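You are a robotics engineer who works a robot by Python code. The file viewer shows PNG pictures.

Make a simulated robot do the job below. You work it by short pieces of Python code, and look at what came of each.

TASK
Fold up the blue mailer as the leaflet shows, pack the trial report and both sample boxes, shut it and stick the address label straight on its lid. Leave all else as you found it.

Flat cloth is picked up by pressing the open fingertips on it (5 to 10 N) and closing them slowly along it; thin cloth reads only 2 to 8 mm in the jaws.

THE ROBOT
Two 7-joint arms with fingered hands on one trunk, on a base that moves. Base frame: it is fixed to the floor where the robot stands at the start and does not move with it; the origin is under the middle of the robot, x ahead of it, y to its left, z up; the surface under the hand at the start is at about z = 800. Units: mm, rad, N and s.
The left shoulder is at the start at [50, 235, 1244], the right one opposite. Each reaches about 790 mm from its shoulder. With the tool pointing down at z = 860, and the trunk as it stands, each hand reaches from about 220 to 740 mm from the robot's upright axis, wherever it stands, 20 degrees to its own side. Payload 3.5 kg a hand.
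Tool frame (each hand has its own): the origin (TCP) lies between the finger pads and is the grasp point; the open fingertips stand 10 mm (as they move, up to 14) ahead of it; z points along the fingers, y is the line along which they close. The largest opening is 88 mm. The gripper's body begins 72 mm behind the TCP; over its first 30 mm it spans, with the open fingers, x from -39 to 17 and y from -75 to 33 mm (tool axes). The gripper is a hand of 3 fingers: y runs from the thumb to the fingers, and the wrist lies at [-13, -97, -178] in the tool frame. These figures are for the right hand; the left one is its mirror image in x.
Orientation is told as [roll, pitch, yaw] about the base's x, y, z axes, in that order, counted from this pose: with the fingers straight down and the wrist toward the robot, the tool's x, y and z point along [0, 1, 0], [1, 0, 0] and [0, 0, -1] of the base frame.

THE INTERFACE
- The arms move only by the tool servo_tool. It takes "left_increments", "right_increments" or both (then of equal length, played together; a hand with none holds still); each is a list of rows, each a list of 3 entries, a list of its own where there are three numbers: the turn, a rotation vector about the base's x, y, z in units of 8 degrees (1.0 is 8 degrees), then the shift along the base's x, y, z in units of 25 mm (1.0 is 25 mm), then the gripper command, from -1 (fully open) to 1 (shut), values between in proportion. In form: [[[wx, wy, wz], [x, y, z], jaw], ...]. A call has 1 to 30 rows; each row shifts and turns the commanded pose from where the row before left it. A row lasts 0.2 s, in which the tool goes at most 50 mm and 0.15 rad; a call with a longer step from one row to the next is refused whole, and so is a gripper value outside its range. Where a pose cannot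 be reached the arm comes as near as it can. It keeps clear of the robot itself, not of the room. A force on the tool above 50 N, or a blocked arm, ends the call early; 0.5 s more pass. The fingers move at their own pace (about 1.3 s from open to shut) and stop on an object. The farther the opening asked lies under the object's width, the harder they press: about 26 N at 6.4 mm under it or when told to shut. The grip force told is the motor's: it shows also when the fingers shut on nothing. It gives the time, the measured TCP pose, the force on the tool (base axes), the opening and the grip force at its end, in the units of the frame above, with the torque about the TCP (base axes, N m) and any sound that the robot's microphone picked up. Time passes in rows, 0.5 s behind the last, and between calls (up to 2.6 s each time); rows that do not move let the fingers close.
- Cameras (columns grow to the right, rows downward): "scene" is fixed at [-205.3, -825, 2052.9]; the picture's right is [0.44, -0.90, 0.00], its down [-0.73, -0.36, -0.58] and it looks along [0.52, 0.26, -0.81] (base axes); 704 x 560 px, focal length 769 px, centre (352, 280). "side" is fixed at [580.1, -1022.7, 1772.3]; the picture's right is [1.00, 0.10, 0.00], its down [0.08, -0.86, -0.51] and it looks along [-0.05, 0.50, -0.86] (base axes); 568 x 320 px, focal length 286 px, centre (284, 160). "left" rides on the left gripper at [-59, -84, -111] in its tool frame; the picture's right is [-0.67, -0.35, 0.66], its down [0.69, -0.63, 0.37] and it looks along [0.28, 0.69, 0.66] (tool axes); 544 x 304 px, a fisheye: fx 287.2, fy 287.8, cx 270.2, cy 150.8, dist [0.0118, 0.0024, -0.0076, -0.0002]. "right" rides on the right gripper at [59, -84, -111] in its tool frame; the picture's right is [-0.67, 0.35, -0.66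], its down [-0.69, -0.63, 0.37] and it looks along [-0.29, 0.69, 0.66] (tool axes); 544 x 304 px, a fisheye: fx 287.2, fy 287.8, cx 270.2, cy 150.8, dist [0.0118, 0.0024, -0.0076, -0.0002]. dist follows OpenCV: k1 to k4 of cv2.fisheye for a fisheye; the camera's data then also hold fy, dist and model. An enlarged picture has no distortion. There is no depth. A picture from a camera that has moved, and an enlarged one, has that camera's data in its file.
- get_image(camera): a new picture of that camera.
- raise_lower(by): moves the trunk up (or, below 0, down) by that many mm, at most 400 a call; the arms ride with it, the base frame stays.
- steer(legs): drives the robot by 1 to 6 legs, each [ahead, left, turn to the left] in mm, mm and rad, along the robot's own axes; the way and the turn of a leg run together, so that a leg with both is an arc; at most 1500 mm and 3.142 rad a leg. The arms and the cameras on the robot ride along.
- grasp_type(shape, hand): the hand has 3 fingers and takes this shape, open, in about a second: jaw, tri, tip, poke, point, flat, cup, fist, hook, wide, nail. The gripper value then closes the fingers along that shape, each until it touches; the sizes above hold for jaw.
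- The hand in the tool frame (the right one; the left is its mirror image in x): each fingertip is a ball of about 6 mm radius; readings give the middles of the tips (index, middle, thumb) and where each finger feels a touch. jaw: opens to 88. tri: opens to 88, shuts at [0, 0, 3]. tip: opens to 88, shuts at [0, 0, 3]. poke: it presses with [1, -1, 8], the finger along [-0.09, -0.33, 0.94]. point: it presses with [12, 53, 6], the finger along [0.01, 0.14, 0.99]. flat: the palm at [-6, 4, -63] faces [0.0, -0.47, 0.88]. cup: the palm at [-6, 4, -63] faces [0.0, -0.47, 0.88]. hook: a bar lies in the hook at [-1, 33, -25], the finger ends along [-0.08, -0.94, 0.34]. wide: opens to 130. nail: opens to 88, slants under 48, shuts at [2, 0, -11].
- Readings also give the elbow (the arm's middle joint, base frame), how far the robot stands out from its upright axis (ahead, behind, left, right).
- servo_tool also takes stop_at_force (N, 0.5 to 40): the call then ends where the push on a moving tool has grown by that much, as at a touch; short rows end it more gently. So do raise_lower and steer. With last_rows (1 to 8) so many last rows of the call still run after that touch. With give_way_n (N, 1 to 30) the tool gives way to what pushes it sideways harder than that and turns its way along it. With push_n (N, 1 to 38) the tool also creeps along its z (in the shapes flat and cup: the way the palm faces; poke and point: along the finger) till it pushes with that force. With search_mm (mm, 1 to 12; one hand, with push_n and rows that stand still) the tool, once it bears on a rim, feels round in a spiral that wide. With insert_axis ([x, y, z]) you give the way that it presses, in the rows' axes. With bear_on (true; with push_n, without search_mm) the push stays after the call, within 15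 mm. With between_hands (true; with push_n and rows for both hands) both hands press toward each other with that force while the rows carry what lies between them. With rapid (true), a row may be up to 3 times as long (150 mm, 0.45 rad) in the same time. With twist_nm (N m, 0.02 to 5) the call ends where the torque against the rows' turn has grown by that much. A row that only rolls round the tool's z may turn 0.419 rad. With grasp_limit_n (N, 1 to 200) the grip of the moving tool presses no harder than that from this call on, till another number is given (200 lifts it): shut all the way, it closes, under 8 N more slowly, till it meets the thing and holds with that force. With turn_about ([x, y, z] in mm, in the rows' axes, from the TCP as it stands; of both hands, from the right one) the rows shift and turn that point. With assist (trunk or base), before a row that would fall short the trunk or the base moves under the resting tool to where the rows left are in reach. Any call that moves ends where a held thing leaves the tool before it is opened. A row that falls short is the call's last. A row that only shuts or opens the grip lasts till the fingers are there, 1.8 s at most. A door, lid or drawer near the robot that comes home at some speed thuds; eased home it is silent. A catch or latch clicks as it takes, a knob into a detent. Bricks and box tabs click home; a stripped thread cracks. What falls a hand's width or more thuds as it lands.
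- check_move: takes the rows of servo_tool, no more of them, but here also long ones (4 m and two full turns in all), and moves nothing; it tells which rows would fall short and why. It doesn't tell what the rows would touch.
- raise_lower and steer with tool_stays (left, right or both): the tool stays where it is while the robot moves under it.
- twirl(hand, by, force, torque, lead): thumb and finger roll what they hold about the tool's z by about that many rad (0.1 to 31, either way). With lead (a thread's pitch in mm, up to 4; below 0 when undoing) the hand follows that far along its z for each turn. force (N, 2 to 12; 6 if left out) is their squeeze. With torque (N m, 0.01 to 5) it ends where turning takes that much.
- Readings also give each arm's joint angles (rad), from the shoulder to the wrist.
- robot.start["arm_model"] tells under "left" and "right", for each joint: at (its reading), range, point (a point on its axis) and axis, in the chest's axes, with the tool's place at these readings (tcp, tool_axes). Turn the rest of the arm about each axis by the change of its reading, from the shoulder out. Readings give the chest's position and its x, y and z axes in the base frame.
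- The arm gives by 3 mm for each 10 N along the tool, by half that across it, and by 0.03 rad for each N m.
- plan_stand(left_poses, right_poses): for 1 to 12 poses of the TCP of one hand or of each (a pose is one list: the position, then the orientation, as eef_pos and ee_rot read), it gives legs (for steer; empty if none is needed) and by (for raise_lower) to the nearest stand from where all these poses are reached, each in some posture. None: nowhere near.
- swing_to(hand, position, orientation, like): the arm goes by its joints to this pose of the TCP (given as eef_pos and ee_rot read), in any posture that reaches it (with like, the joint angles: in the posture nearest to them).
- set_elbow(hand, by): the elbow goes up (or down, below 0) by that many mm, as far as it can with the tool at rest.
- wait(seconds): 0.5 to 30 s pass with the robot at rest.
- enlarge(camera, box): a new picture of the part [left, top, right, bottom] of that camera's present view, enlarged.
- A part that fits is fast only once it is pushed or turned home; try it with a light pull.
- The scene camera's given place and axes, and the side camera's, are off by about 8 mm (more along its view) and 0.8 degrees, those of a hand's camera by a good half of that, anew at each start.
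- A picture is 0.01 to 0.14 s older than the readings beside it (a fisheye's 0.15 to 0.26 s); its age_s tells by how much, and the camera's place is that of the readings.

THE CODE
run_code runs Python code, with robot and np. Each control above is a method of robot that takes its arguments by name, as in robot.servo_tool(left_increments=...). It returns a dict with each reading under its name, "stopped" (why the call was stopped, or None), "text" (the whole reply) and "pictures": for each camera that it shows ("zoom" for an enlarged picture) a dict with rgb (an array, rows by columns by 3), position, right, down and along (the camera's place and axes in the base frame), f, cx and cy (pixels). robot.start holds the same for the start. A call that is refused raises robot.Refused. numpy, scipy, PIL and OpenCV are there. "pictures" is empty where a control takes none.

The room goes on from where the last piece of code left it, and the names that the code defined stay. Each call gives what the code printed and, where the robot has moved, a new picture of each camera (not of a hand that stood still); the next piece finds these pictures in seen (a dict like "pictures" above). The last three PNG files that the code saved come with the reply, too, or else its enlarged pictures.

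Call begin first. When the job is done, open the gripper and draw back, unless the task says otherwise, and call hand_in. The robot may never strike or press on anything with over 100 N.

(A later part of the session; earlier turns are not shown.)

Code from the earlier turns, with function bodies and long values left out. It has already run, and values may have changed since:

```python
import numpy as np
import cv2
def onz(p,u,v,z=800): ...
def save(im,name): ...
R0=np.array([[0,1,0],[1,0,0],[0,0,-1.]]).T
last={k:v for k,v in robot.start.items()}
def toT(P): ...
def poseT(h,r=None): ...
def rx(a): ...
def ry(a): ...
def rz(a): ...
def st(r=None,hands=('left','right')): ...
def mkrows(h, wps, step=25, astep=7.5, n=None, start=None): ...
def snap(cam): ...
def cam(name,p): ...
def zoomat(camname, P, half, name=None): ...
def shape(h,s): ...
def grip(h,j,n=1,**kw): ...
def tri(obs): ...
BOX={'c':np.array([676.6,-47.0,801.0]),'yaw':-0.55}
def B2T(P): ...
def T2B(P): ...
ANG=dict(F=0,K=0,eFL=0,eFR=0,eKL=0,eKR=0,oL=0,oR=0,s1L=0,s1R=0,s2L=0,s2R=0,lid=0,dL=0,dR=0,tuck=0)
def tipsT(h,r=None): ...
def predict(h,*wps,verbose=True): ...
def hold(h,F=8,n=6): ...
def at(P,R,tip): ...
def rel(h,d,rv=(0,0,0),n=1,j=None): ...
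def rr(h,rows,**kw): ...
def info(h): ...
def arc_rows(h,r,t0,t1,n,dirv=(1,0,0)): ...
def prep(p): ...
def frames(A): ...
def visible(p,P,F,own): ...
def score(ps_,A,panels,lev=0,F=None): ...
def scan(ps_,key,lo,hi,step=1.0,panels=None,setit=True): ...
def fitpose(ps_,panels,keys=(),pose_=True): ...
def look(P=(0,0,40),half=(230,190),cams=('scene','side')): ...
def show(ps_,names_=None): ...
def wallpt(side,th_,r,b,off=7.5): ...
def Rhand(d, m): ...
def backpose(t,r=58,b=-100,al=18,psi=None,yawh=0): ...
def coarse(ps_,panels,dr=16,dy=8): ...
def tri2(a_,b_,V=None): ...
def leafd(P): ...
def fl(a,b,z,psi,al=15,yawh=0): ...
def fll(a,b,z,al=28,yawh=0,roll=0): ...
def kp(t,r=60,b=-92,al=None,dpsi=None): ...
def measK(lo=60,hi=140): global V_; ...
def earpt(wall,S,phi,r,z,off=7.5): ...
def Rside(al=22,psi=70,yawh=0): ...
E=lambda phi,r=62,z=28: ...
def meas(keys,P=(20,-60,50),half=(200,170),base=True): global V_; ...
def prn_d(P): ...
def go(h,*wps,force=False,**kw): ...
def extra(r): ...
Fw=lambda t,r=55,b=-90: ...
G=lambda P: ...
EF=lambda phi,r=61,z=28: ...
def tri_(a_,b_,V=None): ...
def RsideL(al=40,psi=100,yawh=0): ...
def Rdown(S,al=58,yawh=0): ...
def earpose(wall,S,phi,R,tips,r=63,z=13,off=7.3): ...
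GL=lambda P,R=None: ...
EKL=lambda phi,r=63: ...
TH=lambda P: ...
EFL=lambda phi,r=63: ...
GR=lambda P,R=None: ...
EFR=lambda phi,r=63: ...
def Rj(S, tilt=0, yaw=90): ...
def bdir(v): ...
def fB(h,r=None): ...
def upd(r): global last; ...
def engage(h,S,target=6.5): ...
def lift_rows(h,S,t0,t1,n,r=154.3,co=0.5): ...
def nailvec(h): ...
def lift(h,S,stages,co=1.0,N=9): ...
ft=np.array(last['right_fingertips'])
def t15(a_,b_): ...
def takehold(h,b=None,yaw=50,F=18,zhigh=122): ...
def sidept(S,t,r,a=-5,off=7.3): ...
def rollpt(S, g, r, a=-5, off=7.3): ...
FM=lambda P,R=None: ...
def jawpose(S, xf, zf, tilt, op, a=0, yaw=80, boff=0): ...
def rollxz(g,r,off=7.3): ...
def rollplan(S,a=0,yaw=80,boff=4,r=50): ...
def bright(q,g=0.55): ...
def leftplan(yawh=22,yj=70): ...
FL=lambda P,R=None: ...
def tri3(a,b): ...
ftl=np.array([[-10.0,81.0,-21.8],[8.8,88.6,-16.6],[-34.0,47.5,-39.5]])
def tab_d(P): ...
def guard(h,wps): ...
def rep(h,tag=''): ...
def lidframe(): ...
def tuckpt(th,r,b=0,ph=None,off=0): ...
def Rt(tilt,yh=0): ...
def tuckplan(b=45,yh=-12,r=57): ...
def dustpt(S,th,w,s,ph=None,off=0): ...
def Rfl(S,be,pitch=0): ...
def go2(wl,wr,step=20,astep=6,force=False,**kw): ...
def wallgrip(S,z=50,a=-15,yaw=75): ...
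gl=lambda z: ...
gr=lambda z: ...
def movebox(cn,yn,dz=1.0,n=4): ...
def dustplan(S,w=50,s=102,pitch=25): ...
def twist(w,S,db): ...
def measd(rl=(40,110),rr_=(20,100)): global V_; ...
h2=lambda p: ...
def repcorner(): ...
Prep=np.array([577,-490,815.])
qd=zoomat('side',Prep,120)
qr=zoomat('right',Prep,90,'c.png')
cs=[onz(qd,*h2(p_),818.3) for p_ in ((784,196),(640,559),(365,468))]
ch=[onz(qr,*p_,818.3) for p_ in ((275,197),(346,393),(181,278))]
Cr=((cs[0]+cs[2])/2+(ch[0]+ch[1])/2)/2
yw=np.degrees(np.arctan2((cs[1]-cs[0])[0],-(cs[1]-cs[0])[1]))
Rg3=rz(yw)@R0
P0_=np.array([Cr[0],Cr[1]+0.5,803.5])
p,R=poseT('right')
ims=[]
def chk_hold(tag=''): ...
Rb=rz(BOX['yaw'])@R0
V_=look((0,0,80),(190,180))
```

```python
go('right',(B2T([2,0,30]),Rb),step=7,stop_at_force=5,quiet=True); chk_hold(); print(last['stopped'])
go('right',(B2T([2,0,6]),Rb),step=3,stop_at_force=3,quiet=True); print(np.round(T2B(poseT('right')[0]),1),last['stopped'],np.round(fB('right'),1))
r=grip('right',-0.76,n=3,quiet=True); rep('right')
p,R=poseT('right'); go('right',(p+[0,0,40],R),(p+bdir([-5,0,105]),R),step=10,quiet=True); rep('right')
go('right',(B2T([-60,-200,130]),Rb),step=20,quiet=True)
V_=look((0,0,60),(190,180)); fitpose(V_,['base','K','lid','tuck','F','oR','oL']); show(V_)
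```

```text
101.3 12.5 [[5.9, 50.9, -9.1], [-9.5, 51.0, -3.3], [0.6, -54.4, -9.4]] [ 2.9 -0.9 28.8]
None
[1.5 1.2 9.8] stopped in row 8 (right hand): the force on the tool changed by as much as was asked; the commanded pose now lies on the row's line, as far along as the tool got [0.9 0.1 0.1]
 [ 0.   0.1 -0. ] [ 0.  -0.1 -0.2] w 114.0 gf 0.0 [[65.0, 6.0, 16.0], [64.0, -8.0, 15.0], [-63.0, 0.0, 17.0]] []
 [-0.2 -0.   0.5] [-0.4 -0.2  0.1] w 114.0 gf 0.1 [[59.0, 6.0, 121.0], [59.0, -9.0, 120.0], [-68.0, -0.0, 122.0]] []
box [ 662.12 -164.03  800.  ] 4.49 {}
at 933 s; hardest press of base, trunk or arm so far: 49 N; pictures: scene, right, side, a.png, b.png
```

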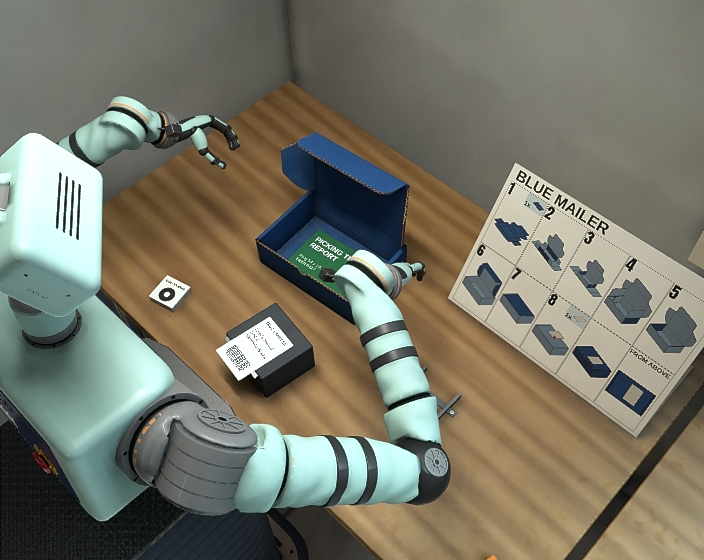

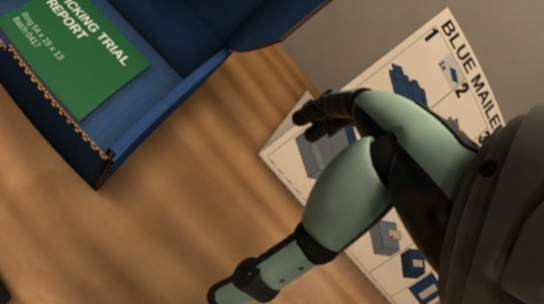

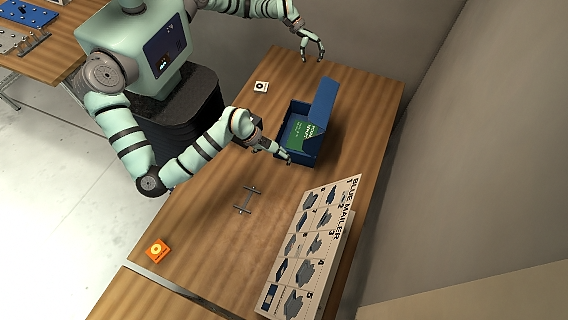

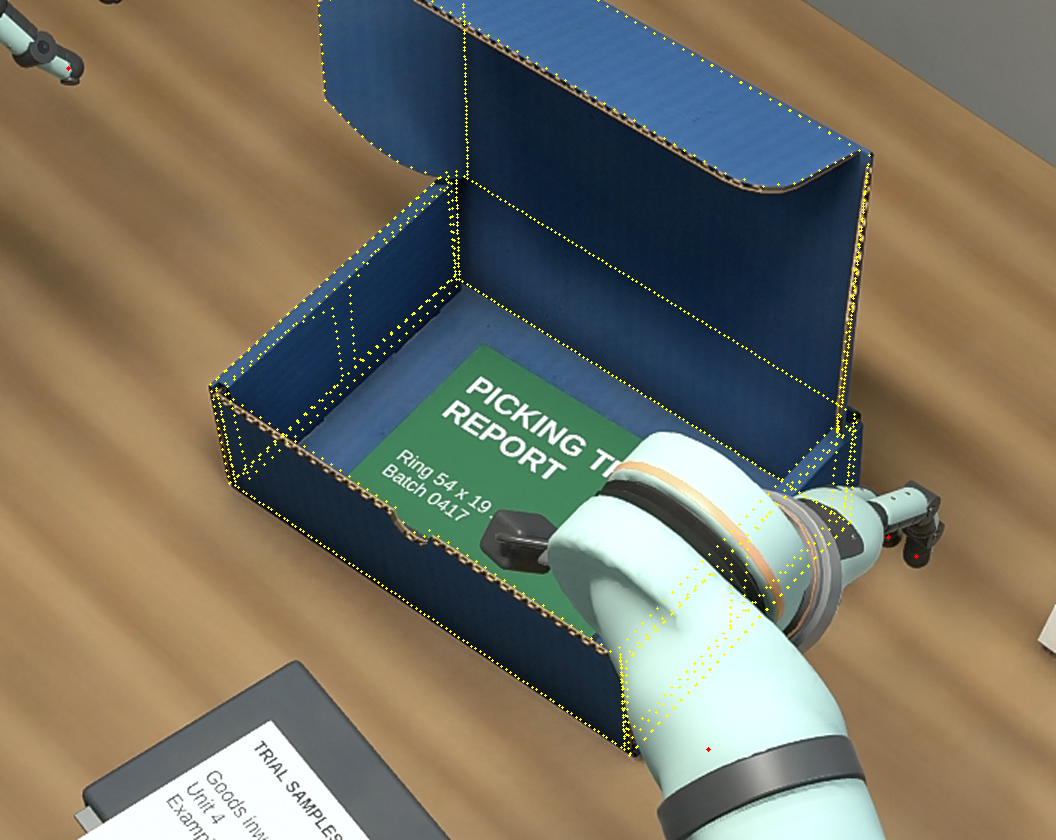

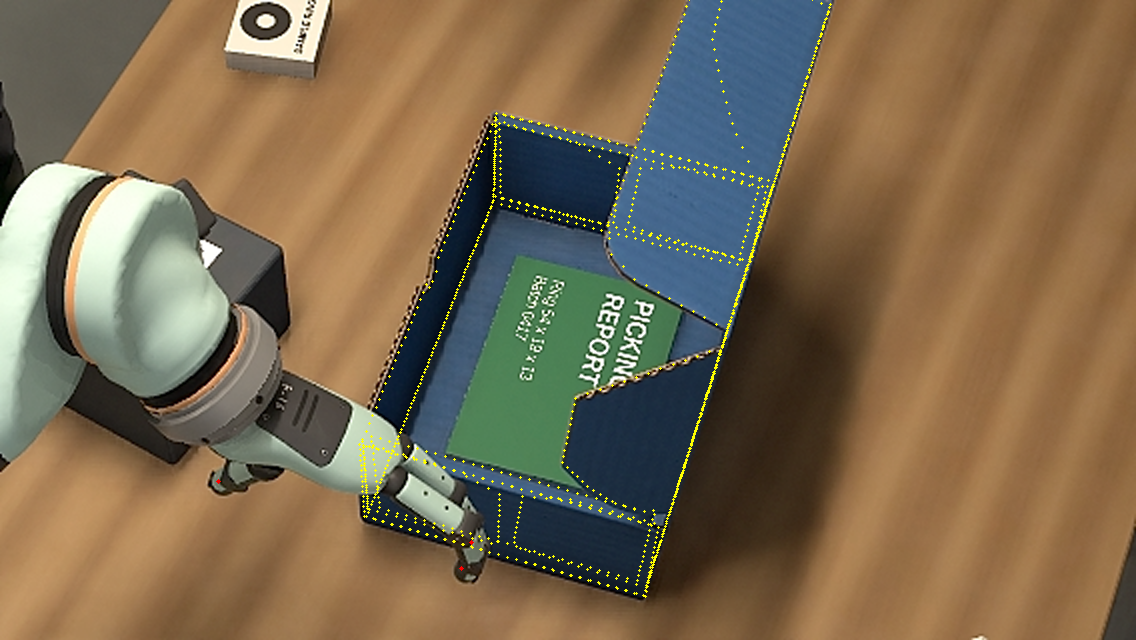

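```python
shape('right','jaw')
w=[(np.array([520,-560,960.]),rz(-5)@R0),(np.array([410,-765,930.]),rz(-20)@R0)]
print(guard('right',w)); predict('right',*w)
go('right',*w,step=25,astep=5)
Po=np.array([385,-770,810.]); Pw=np.array([397,15,810.])
qo=zoomat('side',Po,70); qo2=zoomat('right',Po,70,'b.png'); save(cv2.resize(qo['rgb'],None,fx=2,fy=2,interpolation=cv2.INTER_CUBIC),'a.png')
```

```text
right jaw [[5.1, 50.9, 1.7], [-9.1, 50.7, 3.0], [-0.3, -50.5, 0.7]] 85.8
[]
right err 0.000 elbow [ 215. -761. 1129.] wrist [ 422. -562. 1139.] q [ 0.27  1.36 -0.29  2.32  1.24 -1.5   1.46]
right err 0.000 elbow [  34. -754. 1170.] wrist [ 314. -741. 1109.] q [-0.82  1.28  0.59  2.12  1.22 -0.97  0.94]
R p [ 409.8 -764.3  929.7] rpy [  0.2  -0.  -20. ] F [0.5 0.5 0.4] w 80.9 gf 0.1 elb [  29. -755. 1152.] q [-0.77  1.24  0.58  2.13  1.24 -1.03  0.92]
at 939 s; hardest press of base, trunk or arm so far: 49 N; pictures: scene, right, side, b.png, a.png
```

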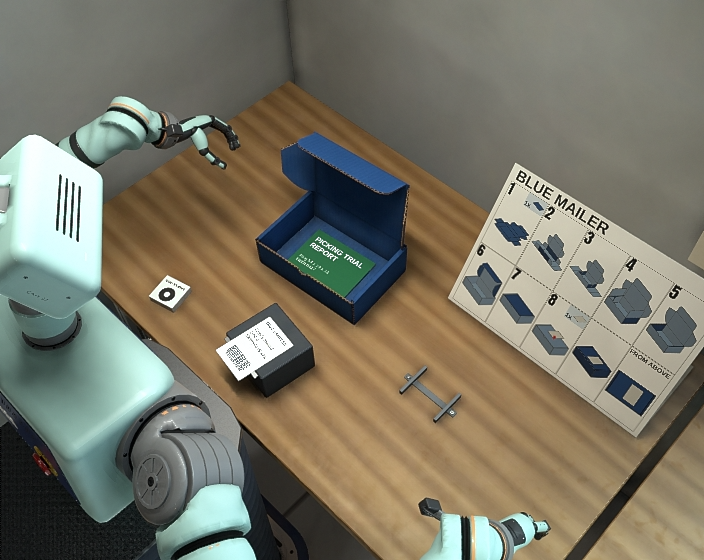

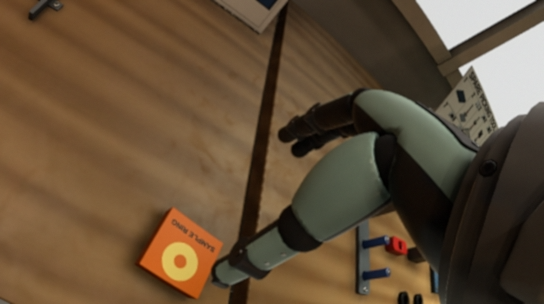

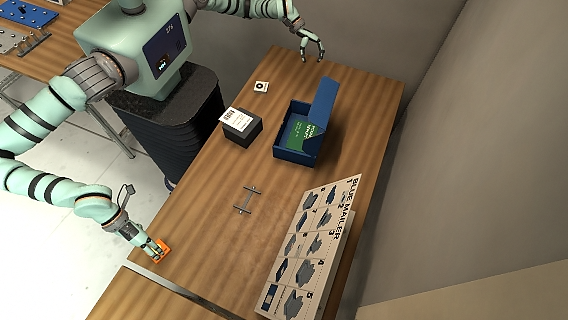

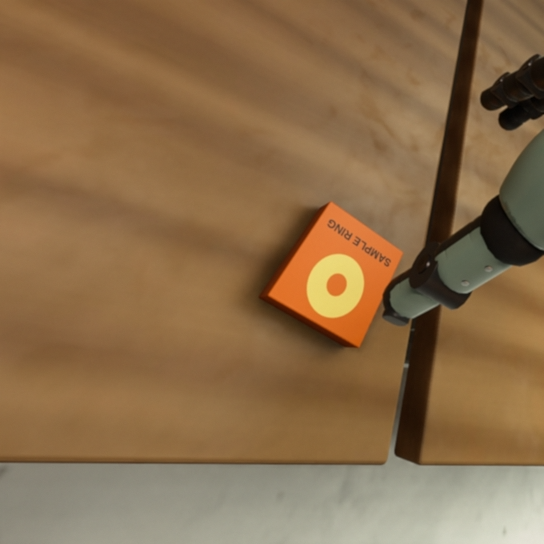

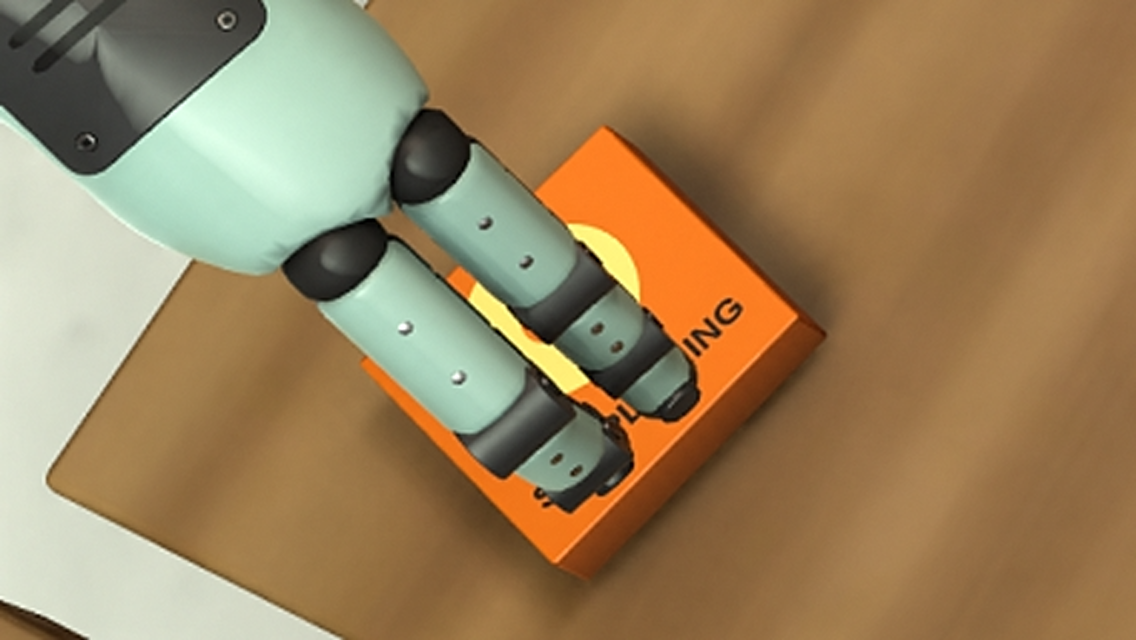

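```python
OC=[]
for a_,b_ in (((798,313),(331,202)),((556,563),(403,252)),((362,360),(358,347)),((604,126),(266,294))):
    P,e=tri([(qo,h2(a_)),(qo2,b_)]); OC.append(P); print(P,e)
OC=np.array(OC); print(OC.mean(0),[np.round(np.linalg.norm(OC[i]-OC[(i+1)%4]),1) for i in range(4)])
d=(OC[0]+OC[1]-OC[2]-OC[3])/2; print(np.degrees(np.arctan2(d[1],d[0])))
print(onz(qo,*h2((826,335)),800),onz(qo,*h2((586,583)),800))
for z in (818,822): print([np.round(onz(qo2,*b_,z)[:2],1).tolist() for b_ in ((331,202),(403,252),(358,347),(266,294))])
```

```text
[ 425.5 -751.8  817. ] [0.3, 0.3]
[ 410.  -807.2  817. ] [0.0, 0.0]
[ 354.4 -790.7  816.9] [0.0, 0.0]
[ 370.6 -735.5  815.8] [0.6, 0.6]
[ 390.12 -771.3   816.67] [np.float64(57.5), np.float64(58.0), np.float64(57.5), np.float64(57.3)]
-16.532604161814774
[ 425.39 -752.04  800.  ] [ 409.48 -808.03  800.  ]
[[425.0, -751.8], [409.7, -806.6], [354.4, -790.1], [370.6, -734.4]]
[[423.6, -750.4], [408.5, -804.3], [354.2, -788.1], [370.1, -733.4]]
at 939 s; hardest press of base, trunk or arm so far: 49 N; pictures: none, as the robot has not moved
```

```python
Ro=rz(-16.5)@R0; P0_=np.array([390.1,-770.6,813.0])
print(guard('right',[(P0_,Ro)]))
go('right',(P0_+[0,0,35],Ro,-0.85),step=15,astep=4,quiet=True)
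go('right',(P0_,Ro),step=5,stop_at_force=4,quiet=True); print(np.round(tipsT('right'),1),last['stopped'])
r=grip('right',0.2,n=5,grasp_limit_n=14); print(np.round(tipsT('right'),1))
r=upd(robot.wait(seconds=1)); print(r['right_grip_width'],r['right_finger_force'],r['right_touch'])
p,R=poseT('right')
r=go('right',(p+[0,0,15],R),step=4); print(np.round(tipsT('right'),1))
r=upd(robot.wait(seconds=2)); print(r['right_grip_width'],r['right_finger_force'],r['right_touch'],r['right_mean force'])
```

```text
[]
[[ 437.4 -780.   810.1]
 [ 433.4 -792.7  809.2]
 [ 346.  -757.7  810.6]] None
R p [ 390.8 -771.   812.7] rpy [  0.1   0.1 -16.7] F [ 0.3  0.5 -0.3] w 53.7 gf 13.8 elb [  23. -733. 1089.] q [-0.62  1.06  0.26  1.94  0.99 -0.78  0.68]
  > right_touch: [[5.1, 28.9, 4.4], [-9.7, 28.6, 2.7], [-0.5, -29.4, 2.5]]
[[ 423.2 -775.5  808.7]
 [ 420.5 -789.   809.6]
 [ 359.  -760.5  809.6]]
53.7 14.2 [[4.8, 28.8, 3.8], [-9.0, 29.3, 3.7], [0.3, -29.5, 3.5]]
R p [ 388.5 -769.9  828.5] rpy [  0.1   0.1 -16.6] F [ 0.4 -0.1 -1.9] w 51.3 gf 13.4 elb [  17. -739. 1099.] q [-0.66  1.09  0.3   1.97  1.02 -0.8   0.7 ]
  > right_touch: [[4.5, 28.8, 3.8], [-9.8, 28.5, 3.1], [1.1, -28.5, 1.8]]
[[ 420.9 -774.4  824.4]
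 [ 417.2 -789.2  825.3]
 [ 356.9 -760.4  826.5]]
51.3 13.8 [[5.3, 29.4, 4.1], [-10.1, 29.4, 2.9], [0.8, -29.0, 2.4]] [0.04, 0.11, -1.76]
at 951 s; hardest press of base, trunk or arm so far: 49 N; pictures: scene, right, side
```

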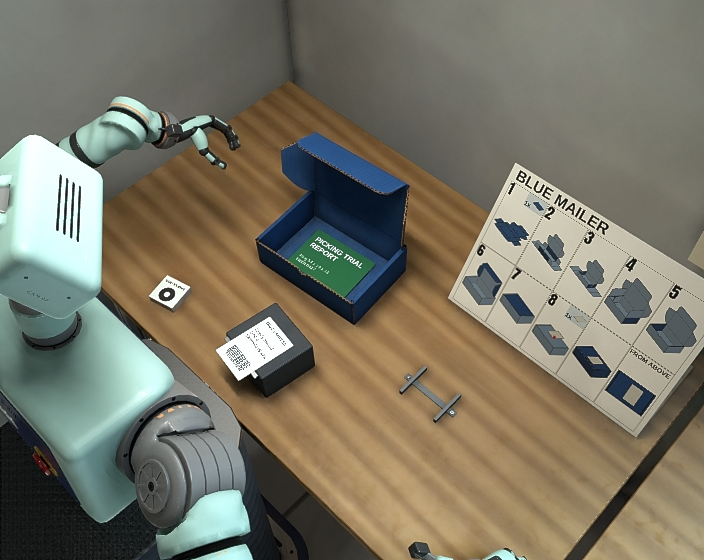

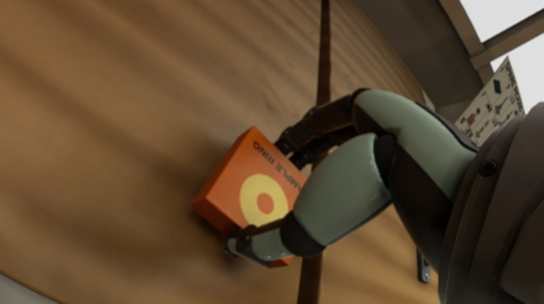

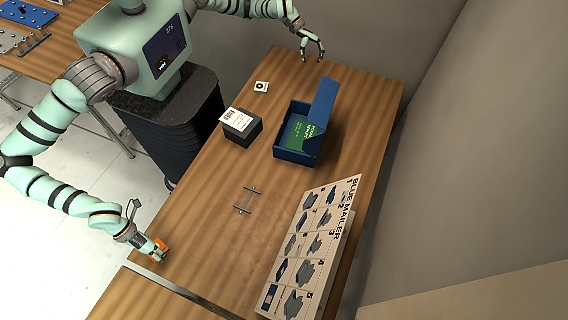

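```python
Rb=rz(BOX['yaw'])@R0
def hold_rep(h,tag=''): print(tag,last[h+'_grip_width'],last[h+'_finger_force'],last[h+'_touch'],np.round(T2B(poseT(h)[0]),1))
wps=[(np.array([450,-700,845.]),rz(-12)@R0),(np.array([560,-520,848.]),rz(-2)@R0),(B2T([-40,-200,50]),Rb)]
print(guard('right',wps+[(B2T([-35,-195,108]),Rb),(B2T([-30,-36,108]),Rb),(B2T([0,-36,100]),Rb),(B2T([0,-36,20]),Rb)]))
go('right',*wps,step=14,astep=2,quiet=True); hold_rep('right')
go('right',(B2T([-35,-195,108]),Rb),(B2T([-30,-36,108]),Rb),(B2T([0,-36,100]),Rb),step=11,astep=2,quiet=True); hold_rep('right')
go('right',(B2T([0,-36,34]),Rb),step=9,quiet=True); hold_rep('right')
go('right',(B2T([0,-36,14]),Rb),step=3,stop_at_force=3.5,quiet=True); hold_rep('right'); print(last['stopped'],np.round(fB('right'),1))
grip('right',-0.75,n=3,quiet=True); rep('right')
p,R=poseT('right'); go('right',(p+[0,0,40],R),(p+bdir([-15,0,100]),R),(B2T([-60,-220,140]),Rb),step=15,quiet=True)
qw=zoomat('side',Pw,60); qw2=zoomat('scene',Pw,60,'b.png'); save(cv2.resize(qw['rgb'],None,fx=2,fy=2,interpolation=cv2.INTER_CUBIC),'a.png')
```

```text
[]
 52.9 14.7 [[4.2, 28.4, 2.9], [-10.8, 29.5, 2.7], [0.1, -29.8, 2.9]] [ -39.7 -199.    51.5]
 51.9 13.8 [[5.2, 27.5, 3.3], [-8.9, 28.8, 3.1], [0.2, -30.8, 2.9]] [ -0.7 -34.9  99. ]
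 52.3 13.8 [[4.5, 28.2, 3.4], [-9.7, 28.8, 2.7], [-0.4, -28.9, 2.4]] [  1.9 -38.3  34.9]
 52.3 14.3 [[5.4, 28.6, 3.4], [-8.9, 28.9, 3.5], [1.2, -29.8, 3.0]] [ -0.4 -37.7  24.8]
stopped in row 6 (right hand): the force on the tool changed by as much as was asked; the commanded pose now lies on the row's line, as far along as the tool got [ 0.4 -0.1 -0.1]
 [-0.1 -0.1  0.3] [ 0.1 -0.  -0. ] w 77.1 gf 0.1 [[44.0, -33.0, 21.0], [44.0, -47.0, 22.0], [-46.0, -38.0, 22.0]] []
at 976 s; hardest press of base, trunk or arm so far: 49 N; pictures: scene, right, side, b.png, a.png
```

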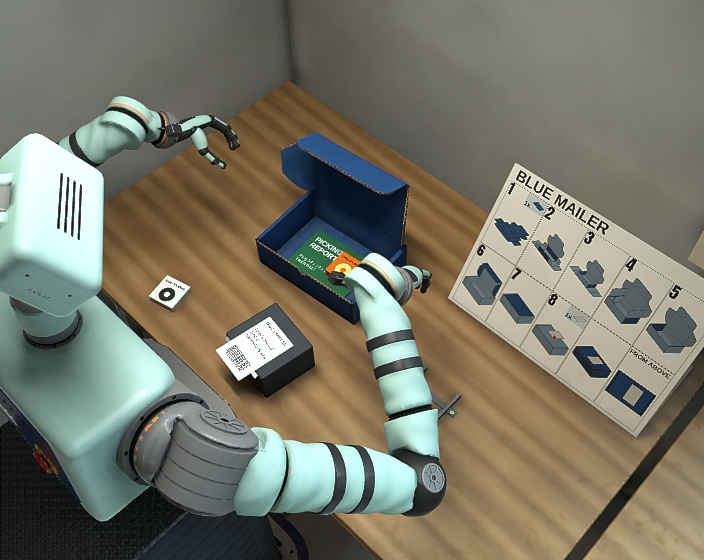

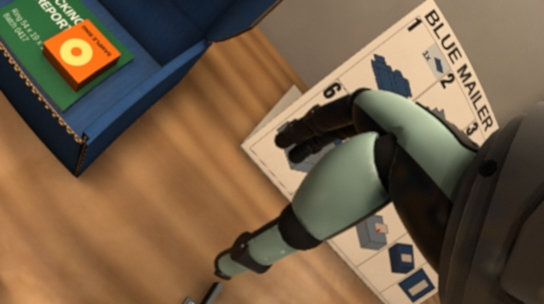

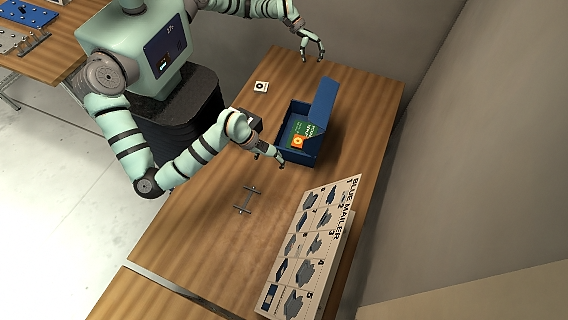

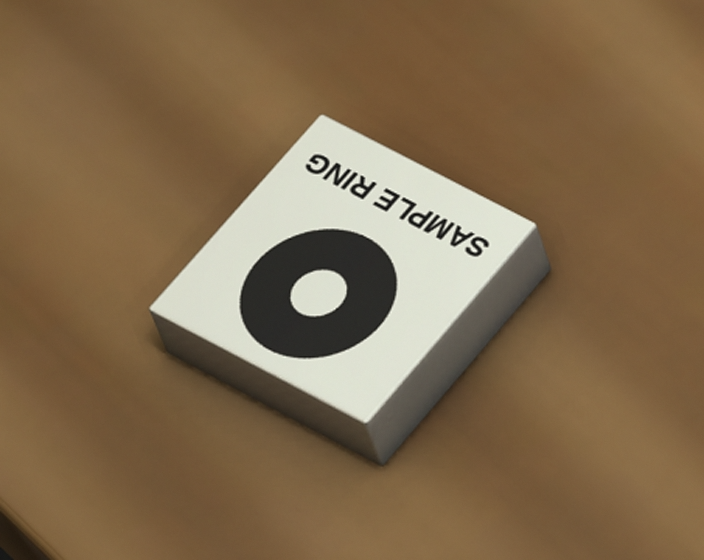

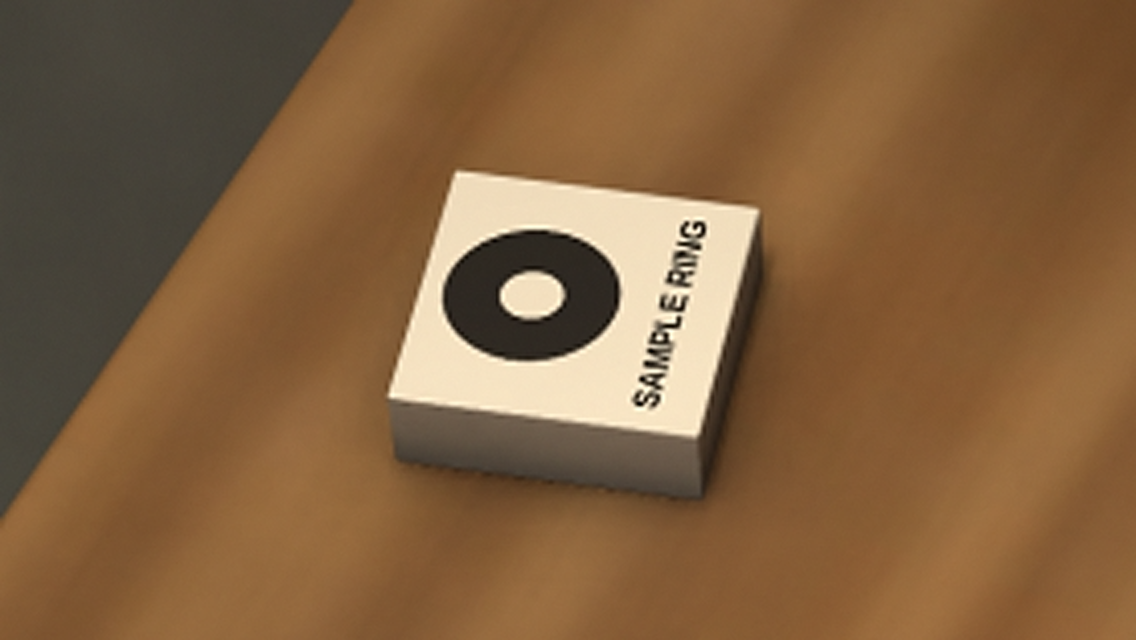

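```python
WC=[]
for a_,b_ in (((760,209),(321,114)),((697,437),(536,223)),((388,398),(368,423)),((456,170),(150,310))):
    P,e=tri([(qw,h2(a_)),(qw2,b_)]); WC.append(P); print(P,e)
WC=np.array(WC); Cw=WC.mean(0); print(Cw,[np.round(np.linalg.norm(WC[i]-WC[(i+1)%4]),1) for i in range(4)])
d=(WC[0]+WC[1]-WC[2]-WC[3])/2; yww=np.degrees(np.arctan2(d[1],d[0])); print(yww)
st(hands=['left'])
Rw=rz(yww-90)@R0; P0_=np.array([Cw[0],Cw[1],813.])
wps=[(np.array([520,60,960.]),rz(-65)@R0),(P0_+[0,0,50],Rw),(P0_,Rw)]
print(guard('left',wps)); predict('left',*wps)
cm=robot.check_move(left_increments=mkrows('left',wps,40,8)); print(cm['text'][:700])
```

```text
[416.9  51.5 815.8] [0.1, 0.1]
[429.8  -4.7 816.3] [0.1, 0.1]
[374.  -18.1 816.5] [0.1, 0.1]
[360.9  38.  816.3] [0.4, 0.4]
[395.4   16.67 816.22] [np.float64(57.7), np.float64(57.4), np.float64(57.6), np.float64(57.6)]
13.52867970700226
L p [ 609.3   41.9 1014.9] rpy [-40.2   0.2  24.6] F [-0.3 -0.1 -0.6] w 39.9 gf 0.1 elb [ 240.  240. 1023.] q [ 0.3   0.93 -0.    2.13  1.23 -1.4   1.66]
[]
left err 0.000 elbow [ 238.  272. 1066.] wrist [ 490.  156. 1139.] q [ 0.31  1.12 -0.08  1.99  2.04 -1.58 -0.13]
left err 0.000 elbow [ 133.  252. 1013.] wrist [ 385.  117. 1042.] q [-0.12  0.95 -0.08  2.27  1.8  -1.5  -0.36]
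left err 0.000 elbow [121. 230. 987.] wrist [385. 117. 992.] q [-0.15  0.84 -0.13  2.16  1.7  -1.48 -0.49]
every row is in reach
left fingertips at the last pose, as now bent (base frame): [[376.0, -124.0, 811.0], [390.0, -125.0, 811.0], [384.0, -72.0, 812.0]]
at 976 s; hardest press of base, trunk or arm so far: 49 N; pictures: scene, side
```

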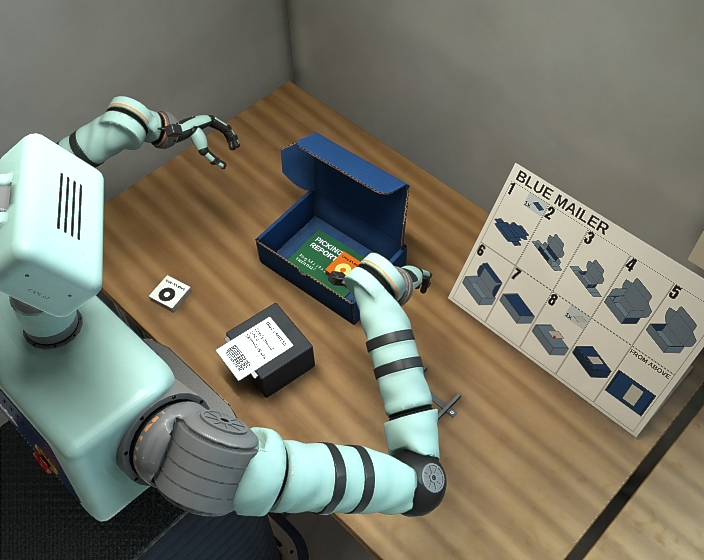

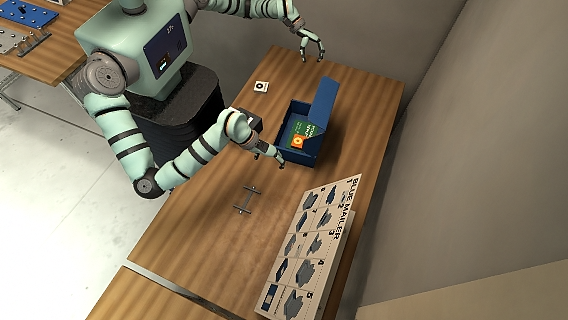

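```python
go('left',(*wps[0],-0.85),wps[1],step=20,astep=6)
go('left',(P0_+[0,0,22],Rw),step=10,quiet=True)
go('left',(P0_,Rw),step=5,stop_at_force=4,quiet=True); print(np.round(tipsT('left'),1),last['stopped'])
r=grip('left',0.2,n=5,grasp_limit_n=14); print(np.round(tipsT('left'),1))
r=upd(robot.wait(seconds=1))
p,R=poseT('left')
r=go('left',(p+[0,0,15],R),step=4); print(np.round(tipsT('left'),1))
r=upd(robot.wait(seconds=1.5)); print(r['left_grip_width'],r['left_finger_force'],r['left_touch'],r['left_mean force'])
Rb=rz(BOX['yaw']-3)@R0
w2=[(np.array([500,0,850.]),rz(-55)@R0),(B2T([-60,185,60]),rz(-30)@R0),(B2T([-45,180,108]),rz(-20)@R0),(B2T([-30,36,108]),Rb),(B2T([0,36,100]),Rb),(B2T([0,36,20]),Rb)]
print(guard('left',w2)); predict('left',*w2);
```

```text
L p [395.6  15.8 863. ] rpy [  0.1  -0.3 -76.5] F [-0.4  0.2 -0.1] w 80.4 gf 0.0 elb [ 132.  245. 1008.] q [-0.11  0.93 -0.07  2.26  1.8  -1.52 -0.36]
[[402.2 -28.5 810.4]
 [416.4 -26.  810.1]
 [384.5  64.5 810.3]] None
L p [395.8  17.4 812.7] rpy [  0.1  -0.2 -76.5] F [-0.2  0.3  0.2] w 51.2 gf 14.1 elb [120. 223. 986.] q [-0.15  0.83 -0.13  2.15  1.7  -1.49 -0.5 ]
  > left_touch: [[-4.9, 29.8, 3.4], [9.2, 29.3, 2.9], [0.2, -27.6, 2.2]]
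[[399.6 -17.8 810.1]
 [412.6 -13.6 809.9]
 [387.9  48.8 810.1]]
L p [395.5  16.  829.1] rpy [  0.1  -0.2 -76.5] F [ 0.3 -1.  -2.1] w 52.7 gf 14.4 elb [121. 226. 988.] q [-0.14  0.84 -0.1   2.19  1.73 -1.52 -0.45]
  > left_touch: [[-5.6, 30.0, 3.9], [9.5, 29.7, 3.2], [0.8, -27.9, 3.9]]
[[398.1 -17.  826.4]
 [412.3 -15.1 826.3]
 [389.4  47.6 826.1]]
52.7 14.2 [[-4.8, 29.5, 3.8], [9.2, 29.4, 2.2], [-0.2, -27.9, 2.6]] [-0.03, 0.15, -1.57]
[]
left err 0.000 elbow [200. 209. 970.] wrist [ 454.   89. 1029.] q [ 0.14  0.76 -0.18  2.06  1.5  -1.5  -0.02]
left err 0.000 elbow [253. 181. 963.] wrist [ 510.   78. 1039.] q [ 0.32  0.66 -0.18  1.89  1.22 -1.51  0.37]
left err 0.000 elbow [280. 180. 976.] wrist [ 516.   60. 1087.] q [ 0.42  0.68 -0.18  1.95  1.2  -1.68  0.69]
left err 0.000 elbow [344.  58. 958.] wrist [ 532. -118. 1087.] q [ 0.65  0.29 -0.46  1.83  0.8  -2.02  1.36]
left err 0.000 elbow [360.  59. 971.] wrist [ 562. -115. 1079.] q [ 0.71  0.31 -0.47  1.69  0.78 -1.89  1.3 ]
left err 0.000 elbow [343.  67. 959.] wrist [ 562. -115.  999.] q [ 0.65  0.33 -0.58  1.55  0.61 -1.58  1.25]
at 990 s; hardest press of base, trunk or arm so far: 49 N; pictures: scene, left, side
```

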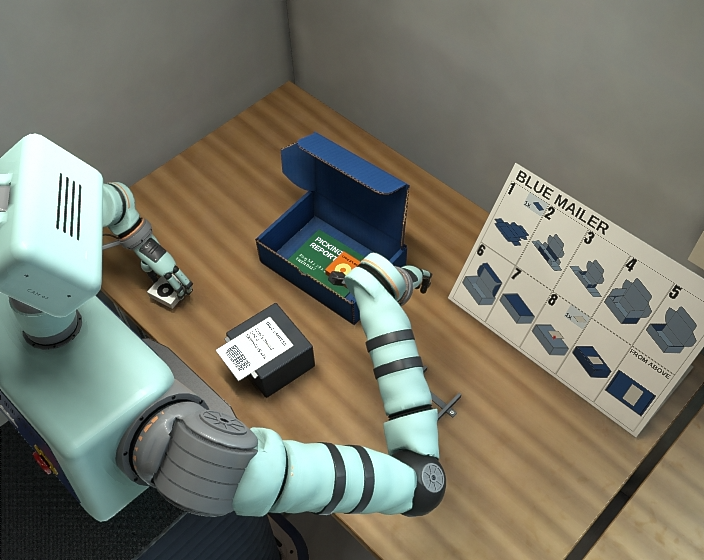

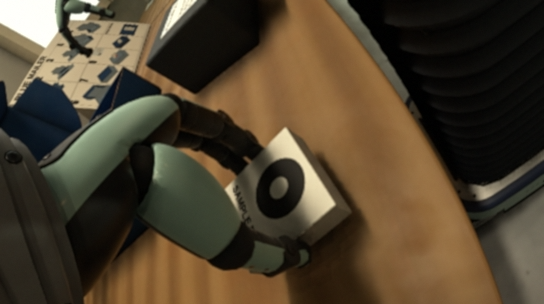

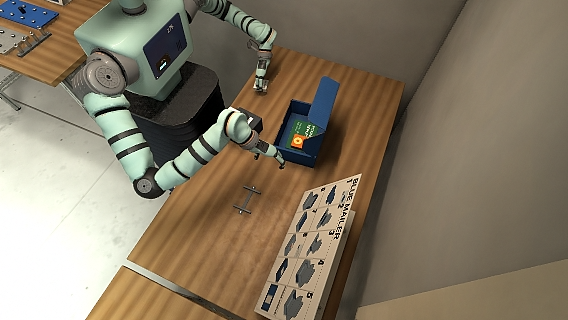

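```python
go('left',*w2[:3],step=13,astep=3.5,quiet=True); hold_rep('left')
go('left',*w2[3:5],step=11,astep=3,quiet=True); hold_rep('left')
go('left',(B2T([0,37,34]),Rb),step=9,quiet=True); hold_rep('left')
go('left',(B2T([0,37,21.5]),Rb),step=3,quiet=True); hold_rep('left'); print(last['stopped'],np.round(fB('left'),1))
grip('left',-0.75,n=3,quiet=True); rep('left')
p,R=poseT('left'); go('left',(p+[0,0,40],R),(p+bdir([-15,0,100]),R),(B2T([-50,200,150]),rz(-40)@R0),step=15,astep=5)
V_=look((20,0,110),(210,200)); fitpose(V_,['base','K','lid','tuck','F','dL','dR'],keys=['K','lid','tuck','dL','dR']); show(V_)
```

```text
53.1 14.2 [[-4.8, 30.3, 3.9], [9.1, 30.1, 3.1], [0.1, -27.9, 2.6]] [-44.8 180.9 107.7]
 53.1 13.9 [[-4.4, 29.9, 4.0], [9.0, 30.3, 2.6], [0.2, -28.9, 2.7]] [-0.8 36.5 98.5]
 53.1 13.8 [[-3.9, 29.2, 3.7], [8.8, 29.4, 2.5], [0.2, -27.5, 3.1]] [ 1.7 36.9 34.3]
 51.1 14.0 [[-4.7, 30.1, 2.4], [10.1, 29.7, 2.1], [0.4, -28.4, 3.1]] [-0.2 36.7 23.7]
None [-0.5  0.5  3.4]
 [0.1 0.2 0.2] [-0.   0.1  0.3] w 77.5 gf 0.0 [[44.0, 29.0, 21.0], [46.0, 45.0, 20.0], [-45.0, 39.0, 22.0]] []
L p [596.7  32.2 947.8] rpy [ -0.2  -0.3 -39.5] F [-0.2  0.2 -0.1] w 77.4 gf 0.0 elb [285. 191. 994.] q [ 0.45  0.73 -0.04  1.9   1.58 -1.79  0.34]
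box [ 661.66 -161.39  800.  ] 4.17 {'K': np.float64(86.4), 'lid': np.float64(-0.3), 'tuck': np.float64(74.6), 'dL': np.float64(58.2), 'dR': np.float64(58.0)}
at 1009 s; hardest press of base, trunk or arm so far: 49 N; pictures: scene, left, side, a.png, b.png
```

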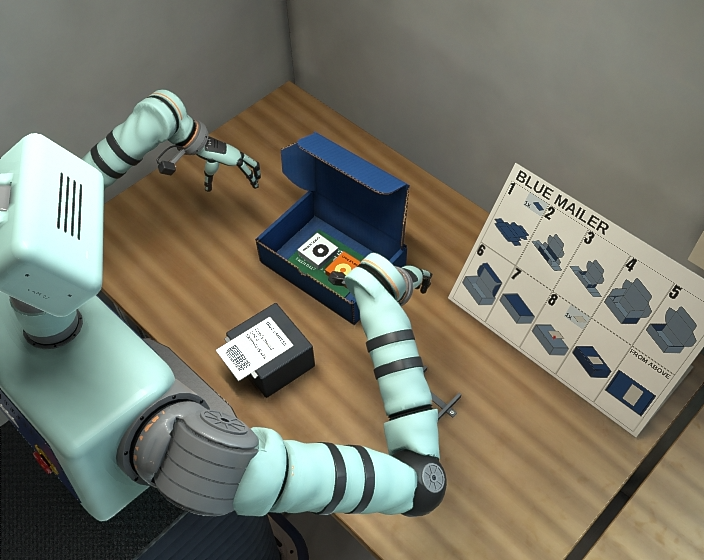

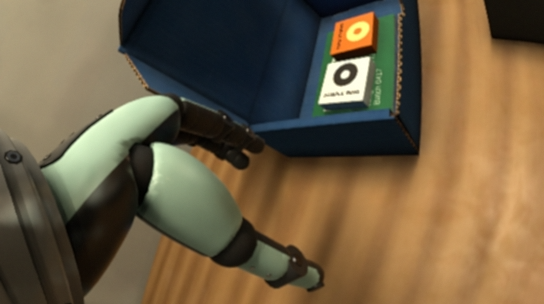

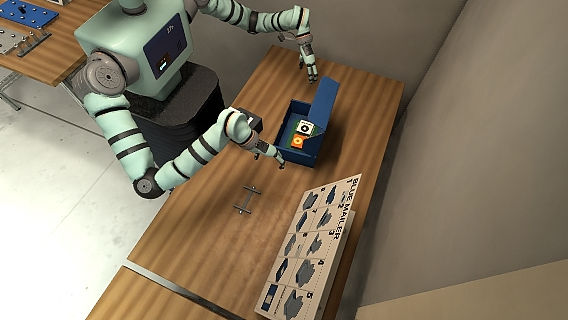

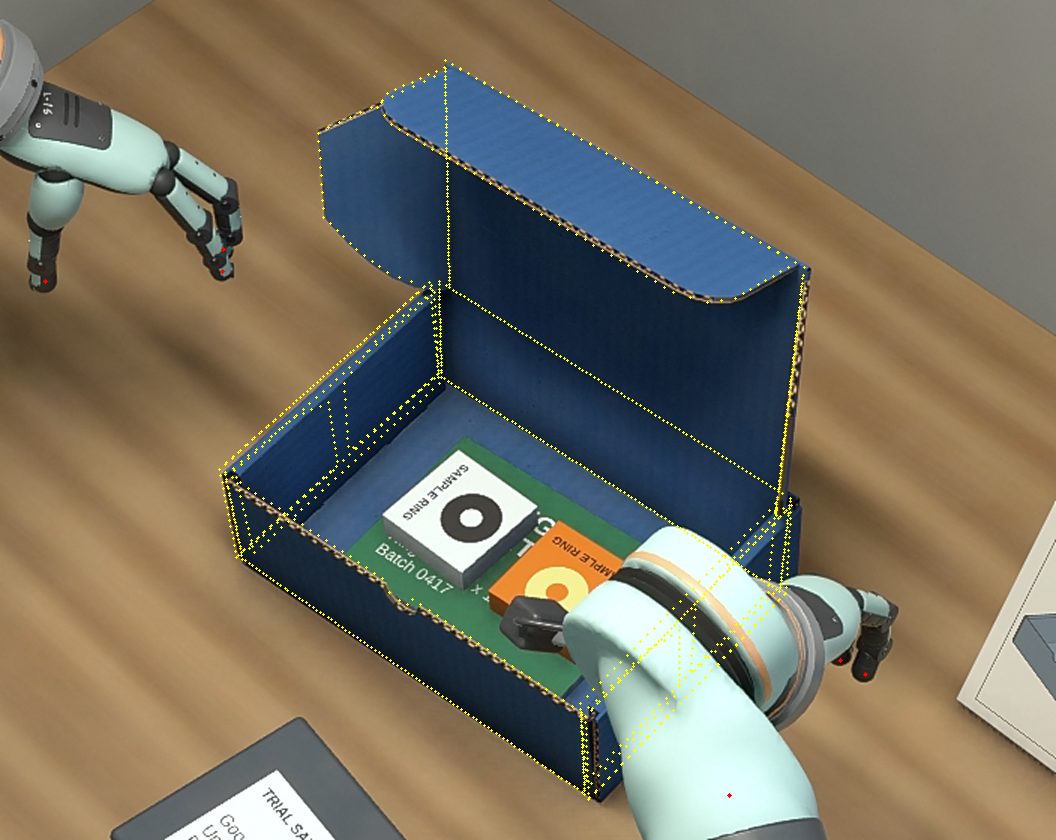

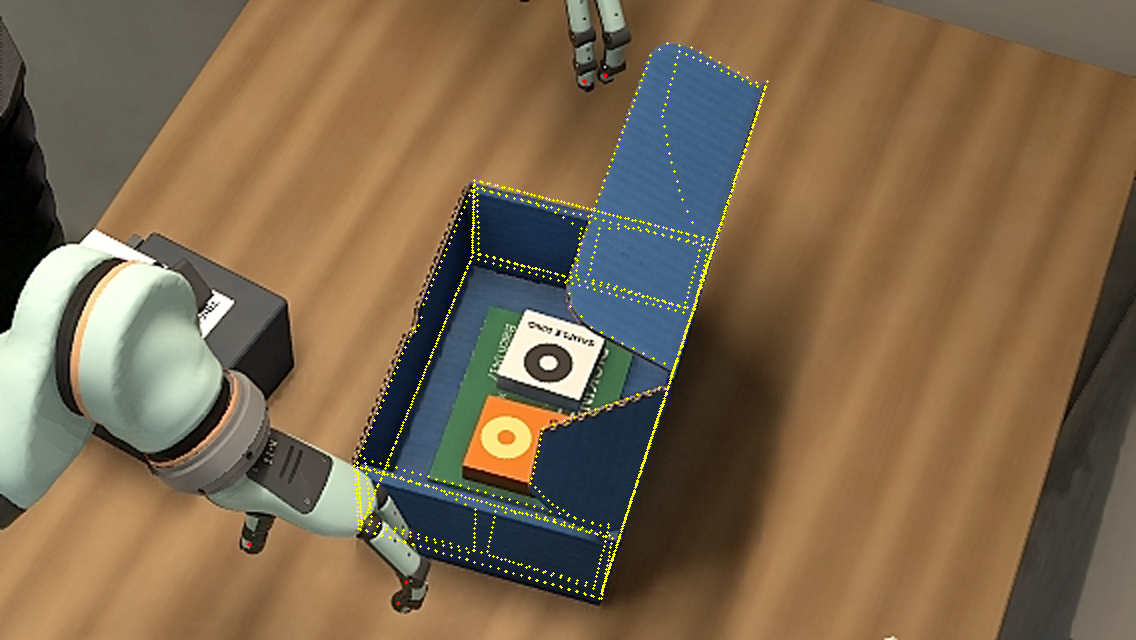

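```python
BOX['c']=np.array([662,-164,800.]); BOX['yaw']=4.4; ANG.update(K=86.5,lid=0,tuck=73,dL=58,dR=58)
RFL=Rdown('L',30,20); RFR=Rdown('R',30,-20)
def dp(S,th,ph,w=33,s=118,off=7.0):
    K0=ANG['K']; ANG['K']=float(np.interp(ph,[-3.5,22],[86.5,90])); P=dustpt(S,th,w,s,ph,off); ANG['K']=K0
    return (at(P,RFL,ftl[1]),RFL) if S=='L' else (at(P,RFR,ft[1]),RFR)
seq=[(58,-3.5),(68,-3),(80,-2),(91,0),(91,12),(91,24),(91,36),(90,48),(89,61)]
GL_=[dp('L',*a) for a in seq]; GR_=[dp('R',*a) for a in seq]
pL=dp('L',58,-3.5,off=35); pR=dp('R',58,-3.5,off=35)
pL0=(pL[0]+bdir([-50,40,0]),RFL); pR0=(pR[0]+bdir([-50,-40,0]),RFR)
print(T2B(pL0[0]),T2B(pL[0]))
print(guard('left',[pL0,pL]+GL_)); predict('left',pL0,pL,GL_[3],GL_[6],GL_[-1])
print(guard('right',[pR0,pR]+GR_)); predict('right',pR0,pR,GR_[3],GR_[6],GR_[-1]);
```

```text
[ -4.03 273.02 159.81] [ 45.97 233.02 159.81]
[]
left err 0.001 elbow [ 322.  202. 1026.] wrist [ 593.  235. 1116.] q [ 0.6   0.78  0.1   1.35  2.09 -1.92 -0.42]
left err 0.000 elbow [ 370.  166. 1041.] wrist [ 646.  199. 1116.] q [ 0.79  0.68  0.03  1.15  1.96 -1.87 -0.48]
left err 0.001 elbow [ 348.  166. 1016.] wrist [ 618.  156. 1115.] q [ 0.68  0.66  0.01  1.41  1.93 -1.82 -0.33]
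left err 0.000 elbow [282. 178. 975.] wrist [ 551.  151. 1073.] q [ 0.42  0.64  0.05  1.68  1.89 -1.77 -0.31]
left err 0.000 elbow [251. 165. 951.] wrist [ 528.  150. 1026.] q [ 0.31  0.57  0.07  1.7   1.82 -1.73 -0.42]
[]
right err 0.000 elbow [ 383. -637. 1070.] wrist [ 656. -562. 1118.] q [ 0.89  0.77 -0.44  1.28  2.11 -1.53 -0.52]
right err 0.000 elbow [ 424. -581. 1087.] wrist [ 703. -518. 1118.] q [ 1.07  0.61 -0.49  0.99  2.05 -1.52 -0.6 ]
right err 0.001 elbow [ 409. -594. 1068.] wrist [ 668. -480. 1118.] q [ 0.98  0.63 -0.53  1.26  1.96 -1.43 -0.43]
right err 0.000 elbow [ 358. -632. 1031.] wrist [ 601. -485. 1076.] q [ 0.76  0.72 -0.53  1.57  1.86 -1.33 -0.37]
right err 0.000 elbow [ 332. -633. 1006.] wrist [ 579. -488. 1028.] q [ 0.64  0.7  -0.53  1.6   1.79 -1.27 -0.44]
at 1009 s; hardest press of base, trunk or arm so far: 49 N; pictures: none, as the robot has not moved
```

```python
go2([(pL0[0]+bdir([-10,20,10]),RFL)],[(pR0[0]+bdir([-10,-20,10]),RFR)],step=20,astep=6,quiet=True)
shape('left','flat'); shape('right','flat')
r=upd(robot.wait(seconds=1)); print(r['left_fingertips'],r['right_fingertips'])
go2([pL],[pR],step=12,quiet=True); rep('left'); rep('right')
for i in range(4):
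    go2([GL_[i]],[GR_[i]],step=5,quiet=True); rep('left',seq[i]); rep('right')
def measl(rl=(70,110),rr_=(70,110),lr=(-10,25),P=(40,0,140)):
    global V_
    V_=look(P,(220,200)); fitpose(V_,['base','F','oR','oL','s1L','s1R'] if 0 else ['base','F','oR','oL'])
    V_+= [prep(cam(c,snap(c))) for c in ('left','right')]
    scan(V_[:2],'lid',*lr,panels=['lid','tuck']); scan(V_,'dL',*rl); scan(V_,'dR',*rr_); show(V_[:2])
c_keep=dict(BOX); measl()
```

```text
left flat [[-9.5, 78.5, -19.6], [8.6, 86.0, -14.1], [-41.3, 42.5, -36.7]] 80.7
right flat [[10.6, 80.2, -19.0], [-9.1, 84.9, -11.3], [40.9, 43.1, -38.6]] 80.6
[[-10.4, 81.2, -21.0], [9.9, 89.5, -15.8], [-35.5, 47.3, -39.8]] [[9.9, 79.8, -20.0], [-8.8, 88.9, -16.4], [33.3, 47.7, -39.3]]
 [ 0.   0.8 -0.5] [0.8 0.9 0.6] w 80.7 gf 0.1 [[62.0, 159.0, 196.0], [84.0, 157.0, 193.0], [27.0, 185.0, 209.0]] []
 [0.8 0.9 0.6] [ 0.   0.8 -0.5] w 80.6 gf 0.0 [[62.0, -157.0, 195.0], [83.0, -155.0, 193.0], [28.0, -182.0, 208.0]] []
(58, -3.5) [ 1.   1.4 -1.5] [-0.8 -0.5  0.1] w 80.7 gf 0.1 [[49.0, 134.0, 197.0], [70.0, 132.0, 194.0], [13.0, 159.0, 210.0]] []
 [-0.8 -0.5  0.1] [ 1.   1.4 -1.5] w 80.6 gf 0.0 [[49.0, -135.0, 200.0], [70.0, -133.0, 198.0], [15.0, -161.0, 212.0]] []
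(68, -3) [ 0.5  0.9 -0.9] [ 0.2 -1.4  0.9] w 0.4 gf 0.0 [[42.0, 131.0, 197.0], [64.0, 130.0, 194.0], [7.0, 157.0, 209.0]] []
 [ 0.2 -1.4  0.9] [ 0.5  0.9 -0.9] w 80.6 gf 0.1 [[42.0, -129.0, 198.0], [63.0, -127.0, 194.0], [8.0, -156.0, 208.0]] []
(80, -2) [-0.4  2.1 -0.9] [ 0.3 -2.2 -0.8] w 0.4 gf 0.0 [[36.0, 126.0, 195.0], [58.0, 122.0, 194.0], [1.0, 150.0, 210.0]] []
 [ 0.3 -2.2 -0.8] [-0.4  2.1 -0.9] w 0.1 gf 0.0 [[38.0, -124.0, 195.0], [61.0, -123.0, 191.0], [4.0, -150.0, 207.0]] []
(91, 0) [0.3 2.5 0.2] [ 0.6 -3.3 -0.4] w 80.4 gf 0.1 [[33.0, 119.0, 203.0], [53.0, 118.0, 195.0], [-4.0, 145.0, 210.0]] []
 [ 0.6 -3.3 -0.4] [0.3 2.5 0.2] w 0.1 gf 0.0 [[32.0, -117.0, 198.0], [52.0, -116.0, 192.0], [-3.0, -144.0, 208.0]] []
box [ 660.91 -165.58  800.  ] 4.5 {}
lid [(6.0, 414.9), (25.0, 155.9), (0.0, 151.0), (-8.0, 66.3)] med 85.4
dL [(90.0, 141.7), (96.0, 133.4)] med 116.2
dR [(100.0, 184.6), (70.0, 122.5), (79.0, 113.4)] med 122.5
at 1023 s; hardest press of base, trunk or arm so far: 49 N; pictures: scene, right, left, side, a.png, b.png
```

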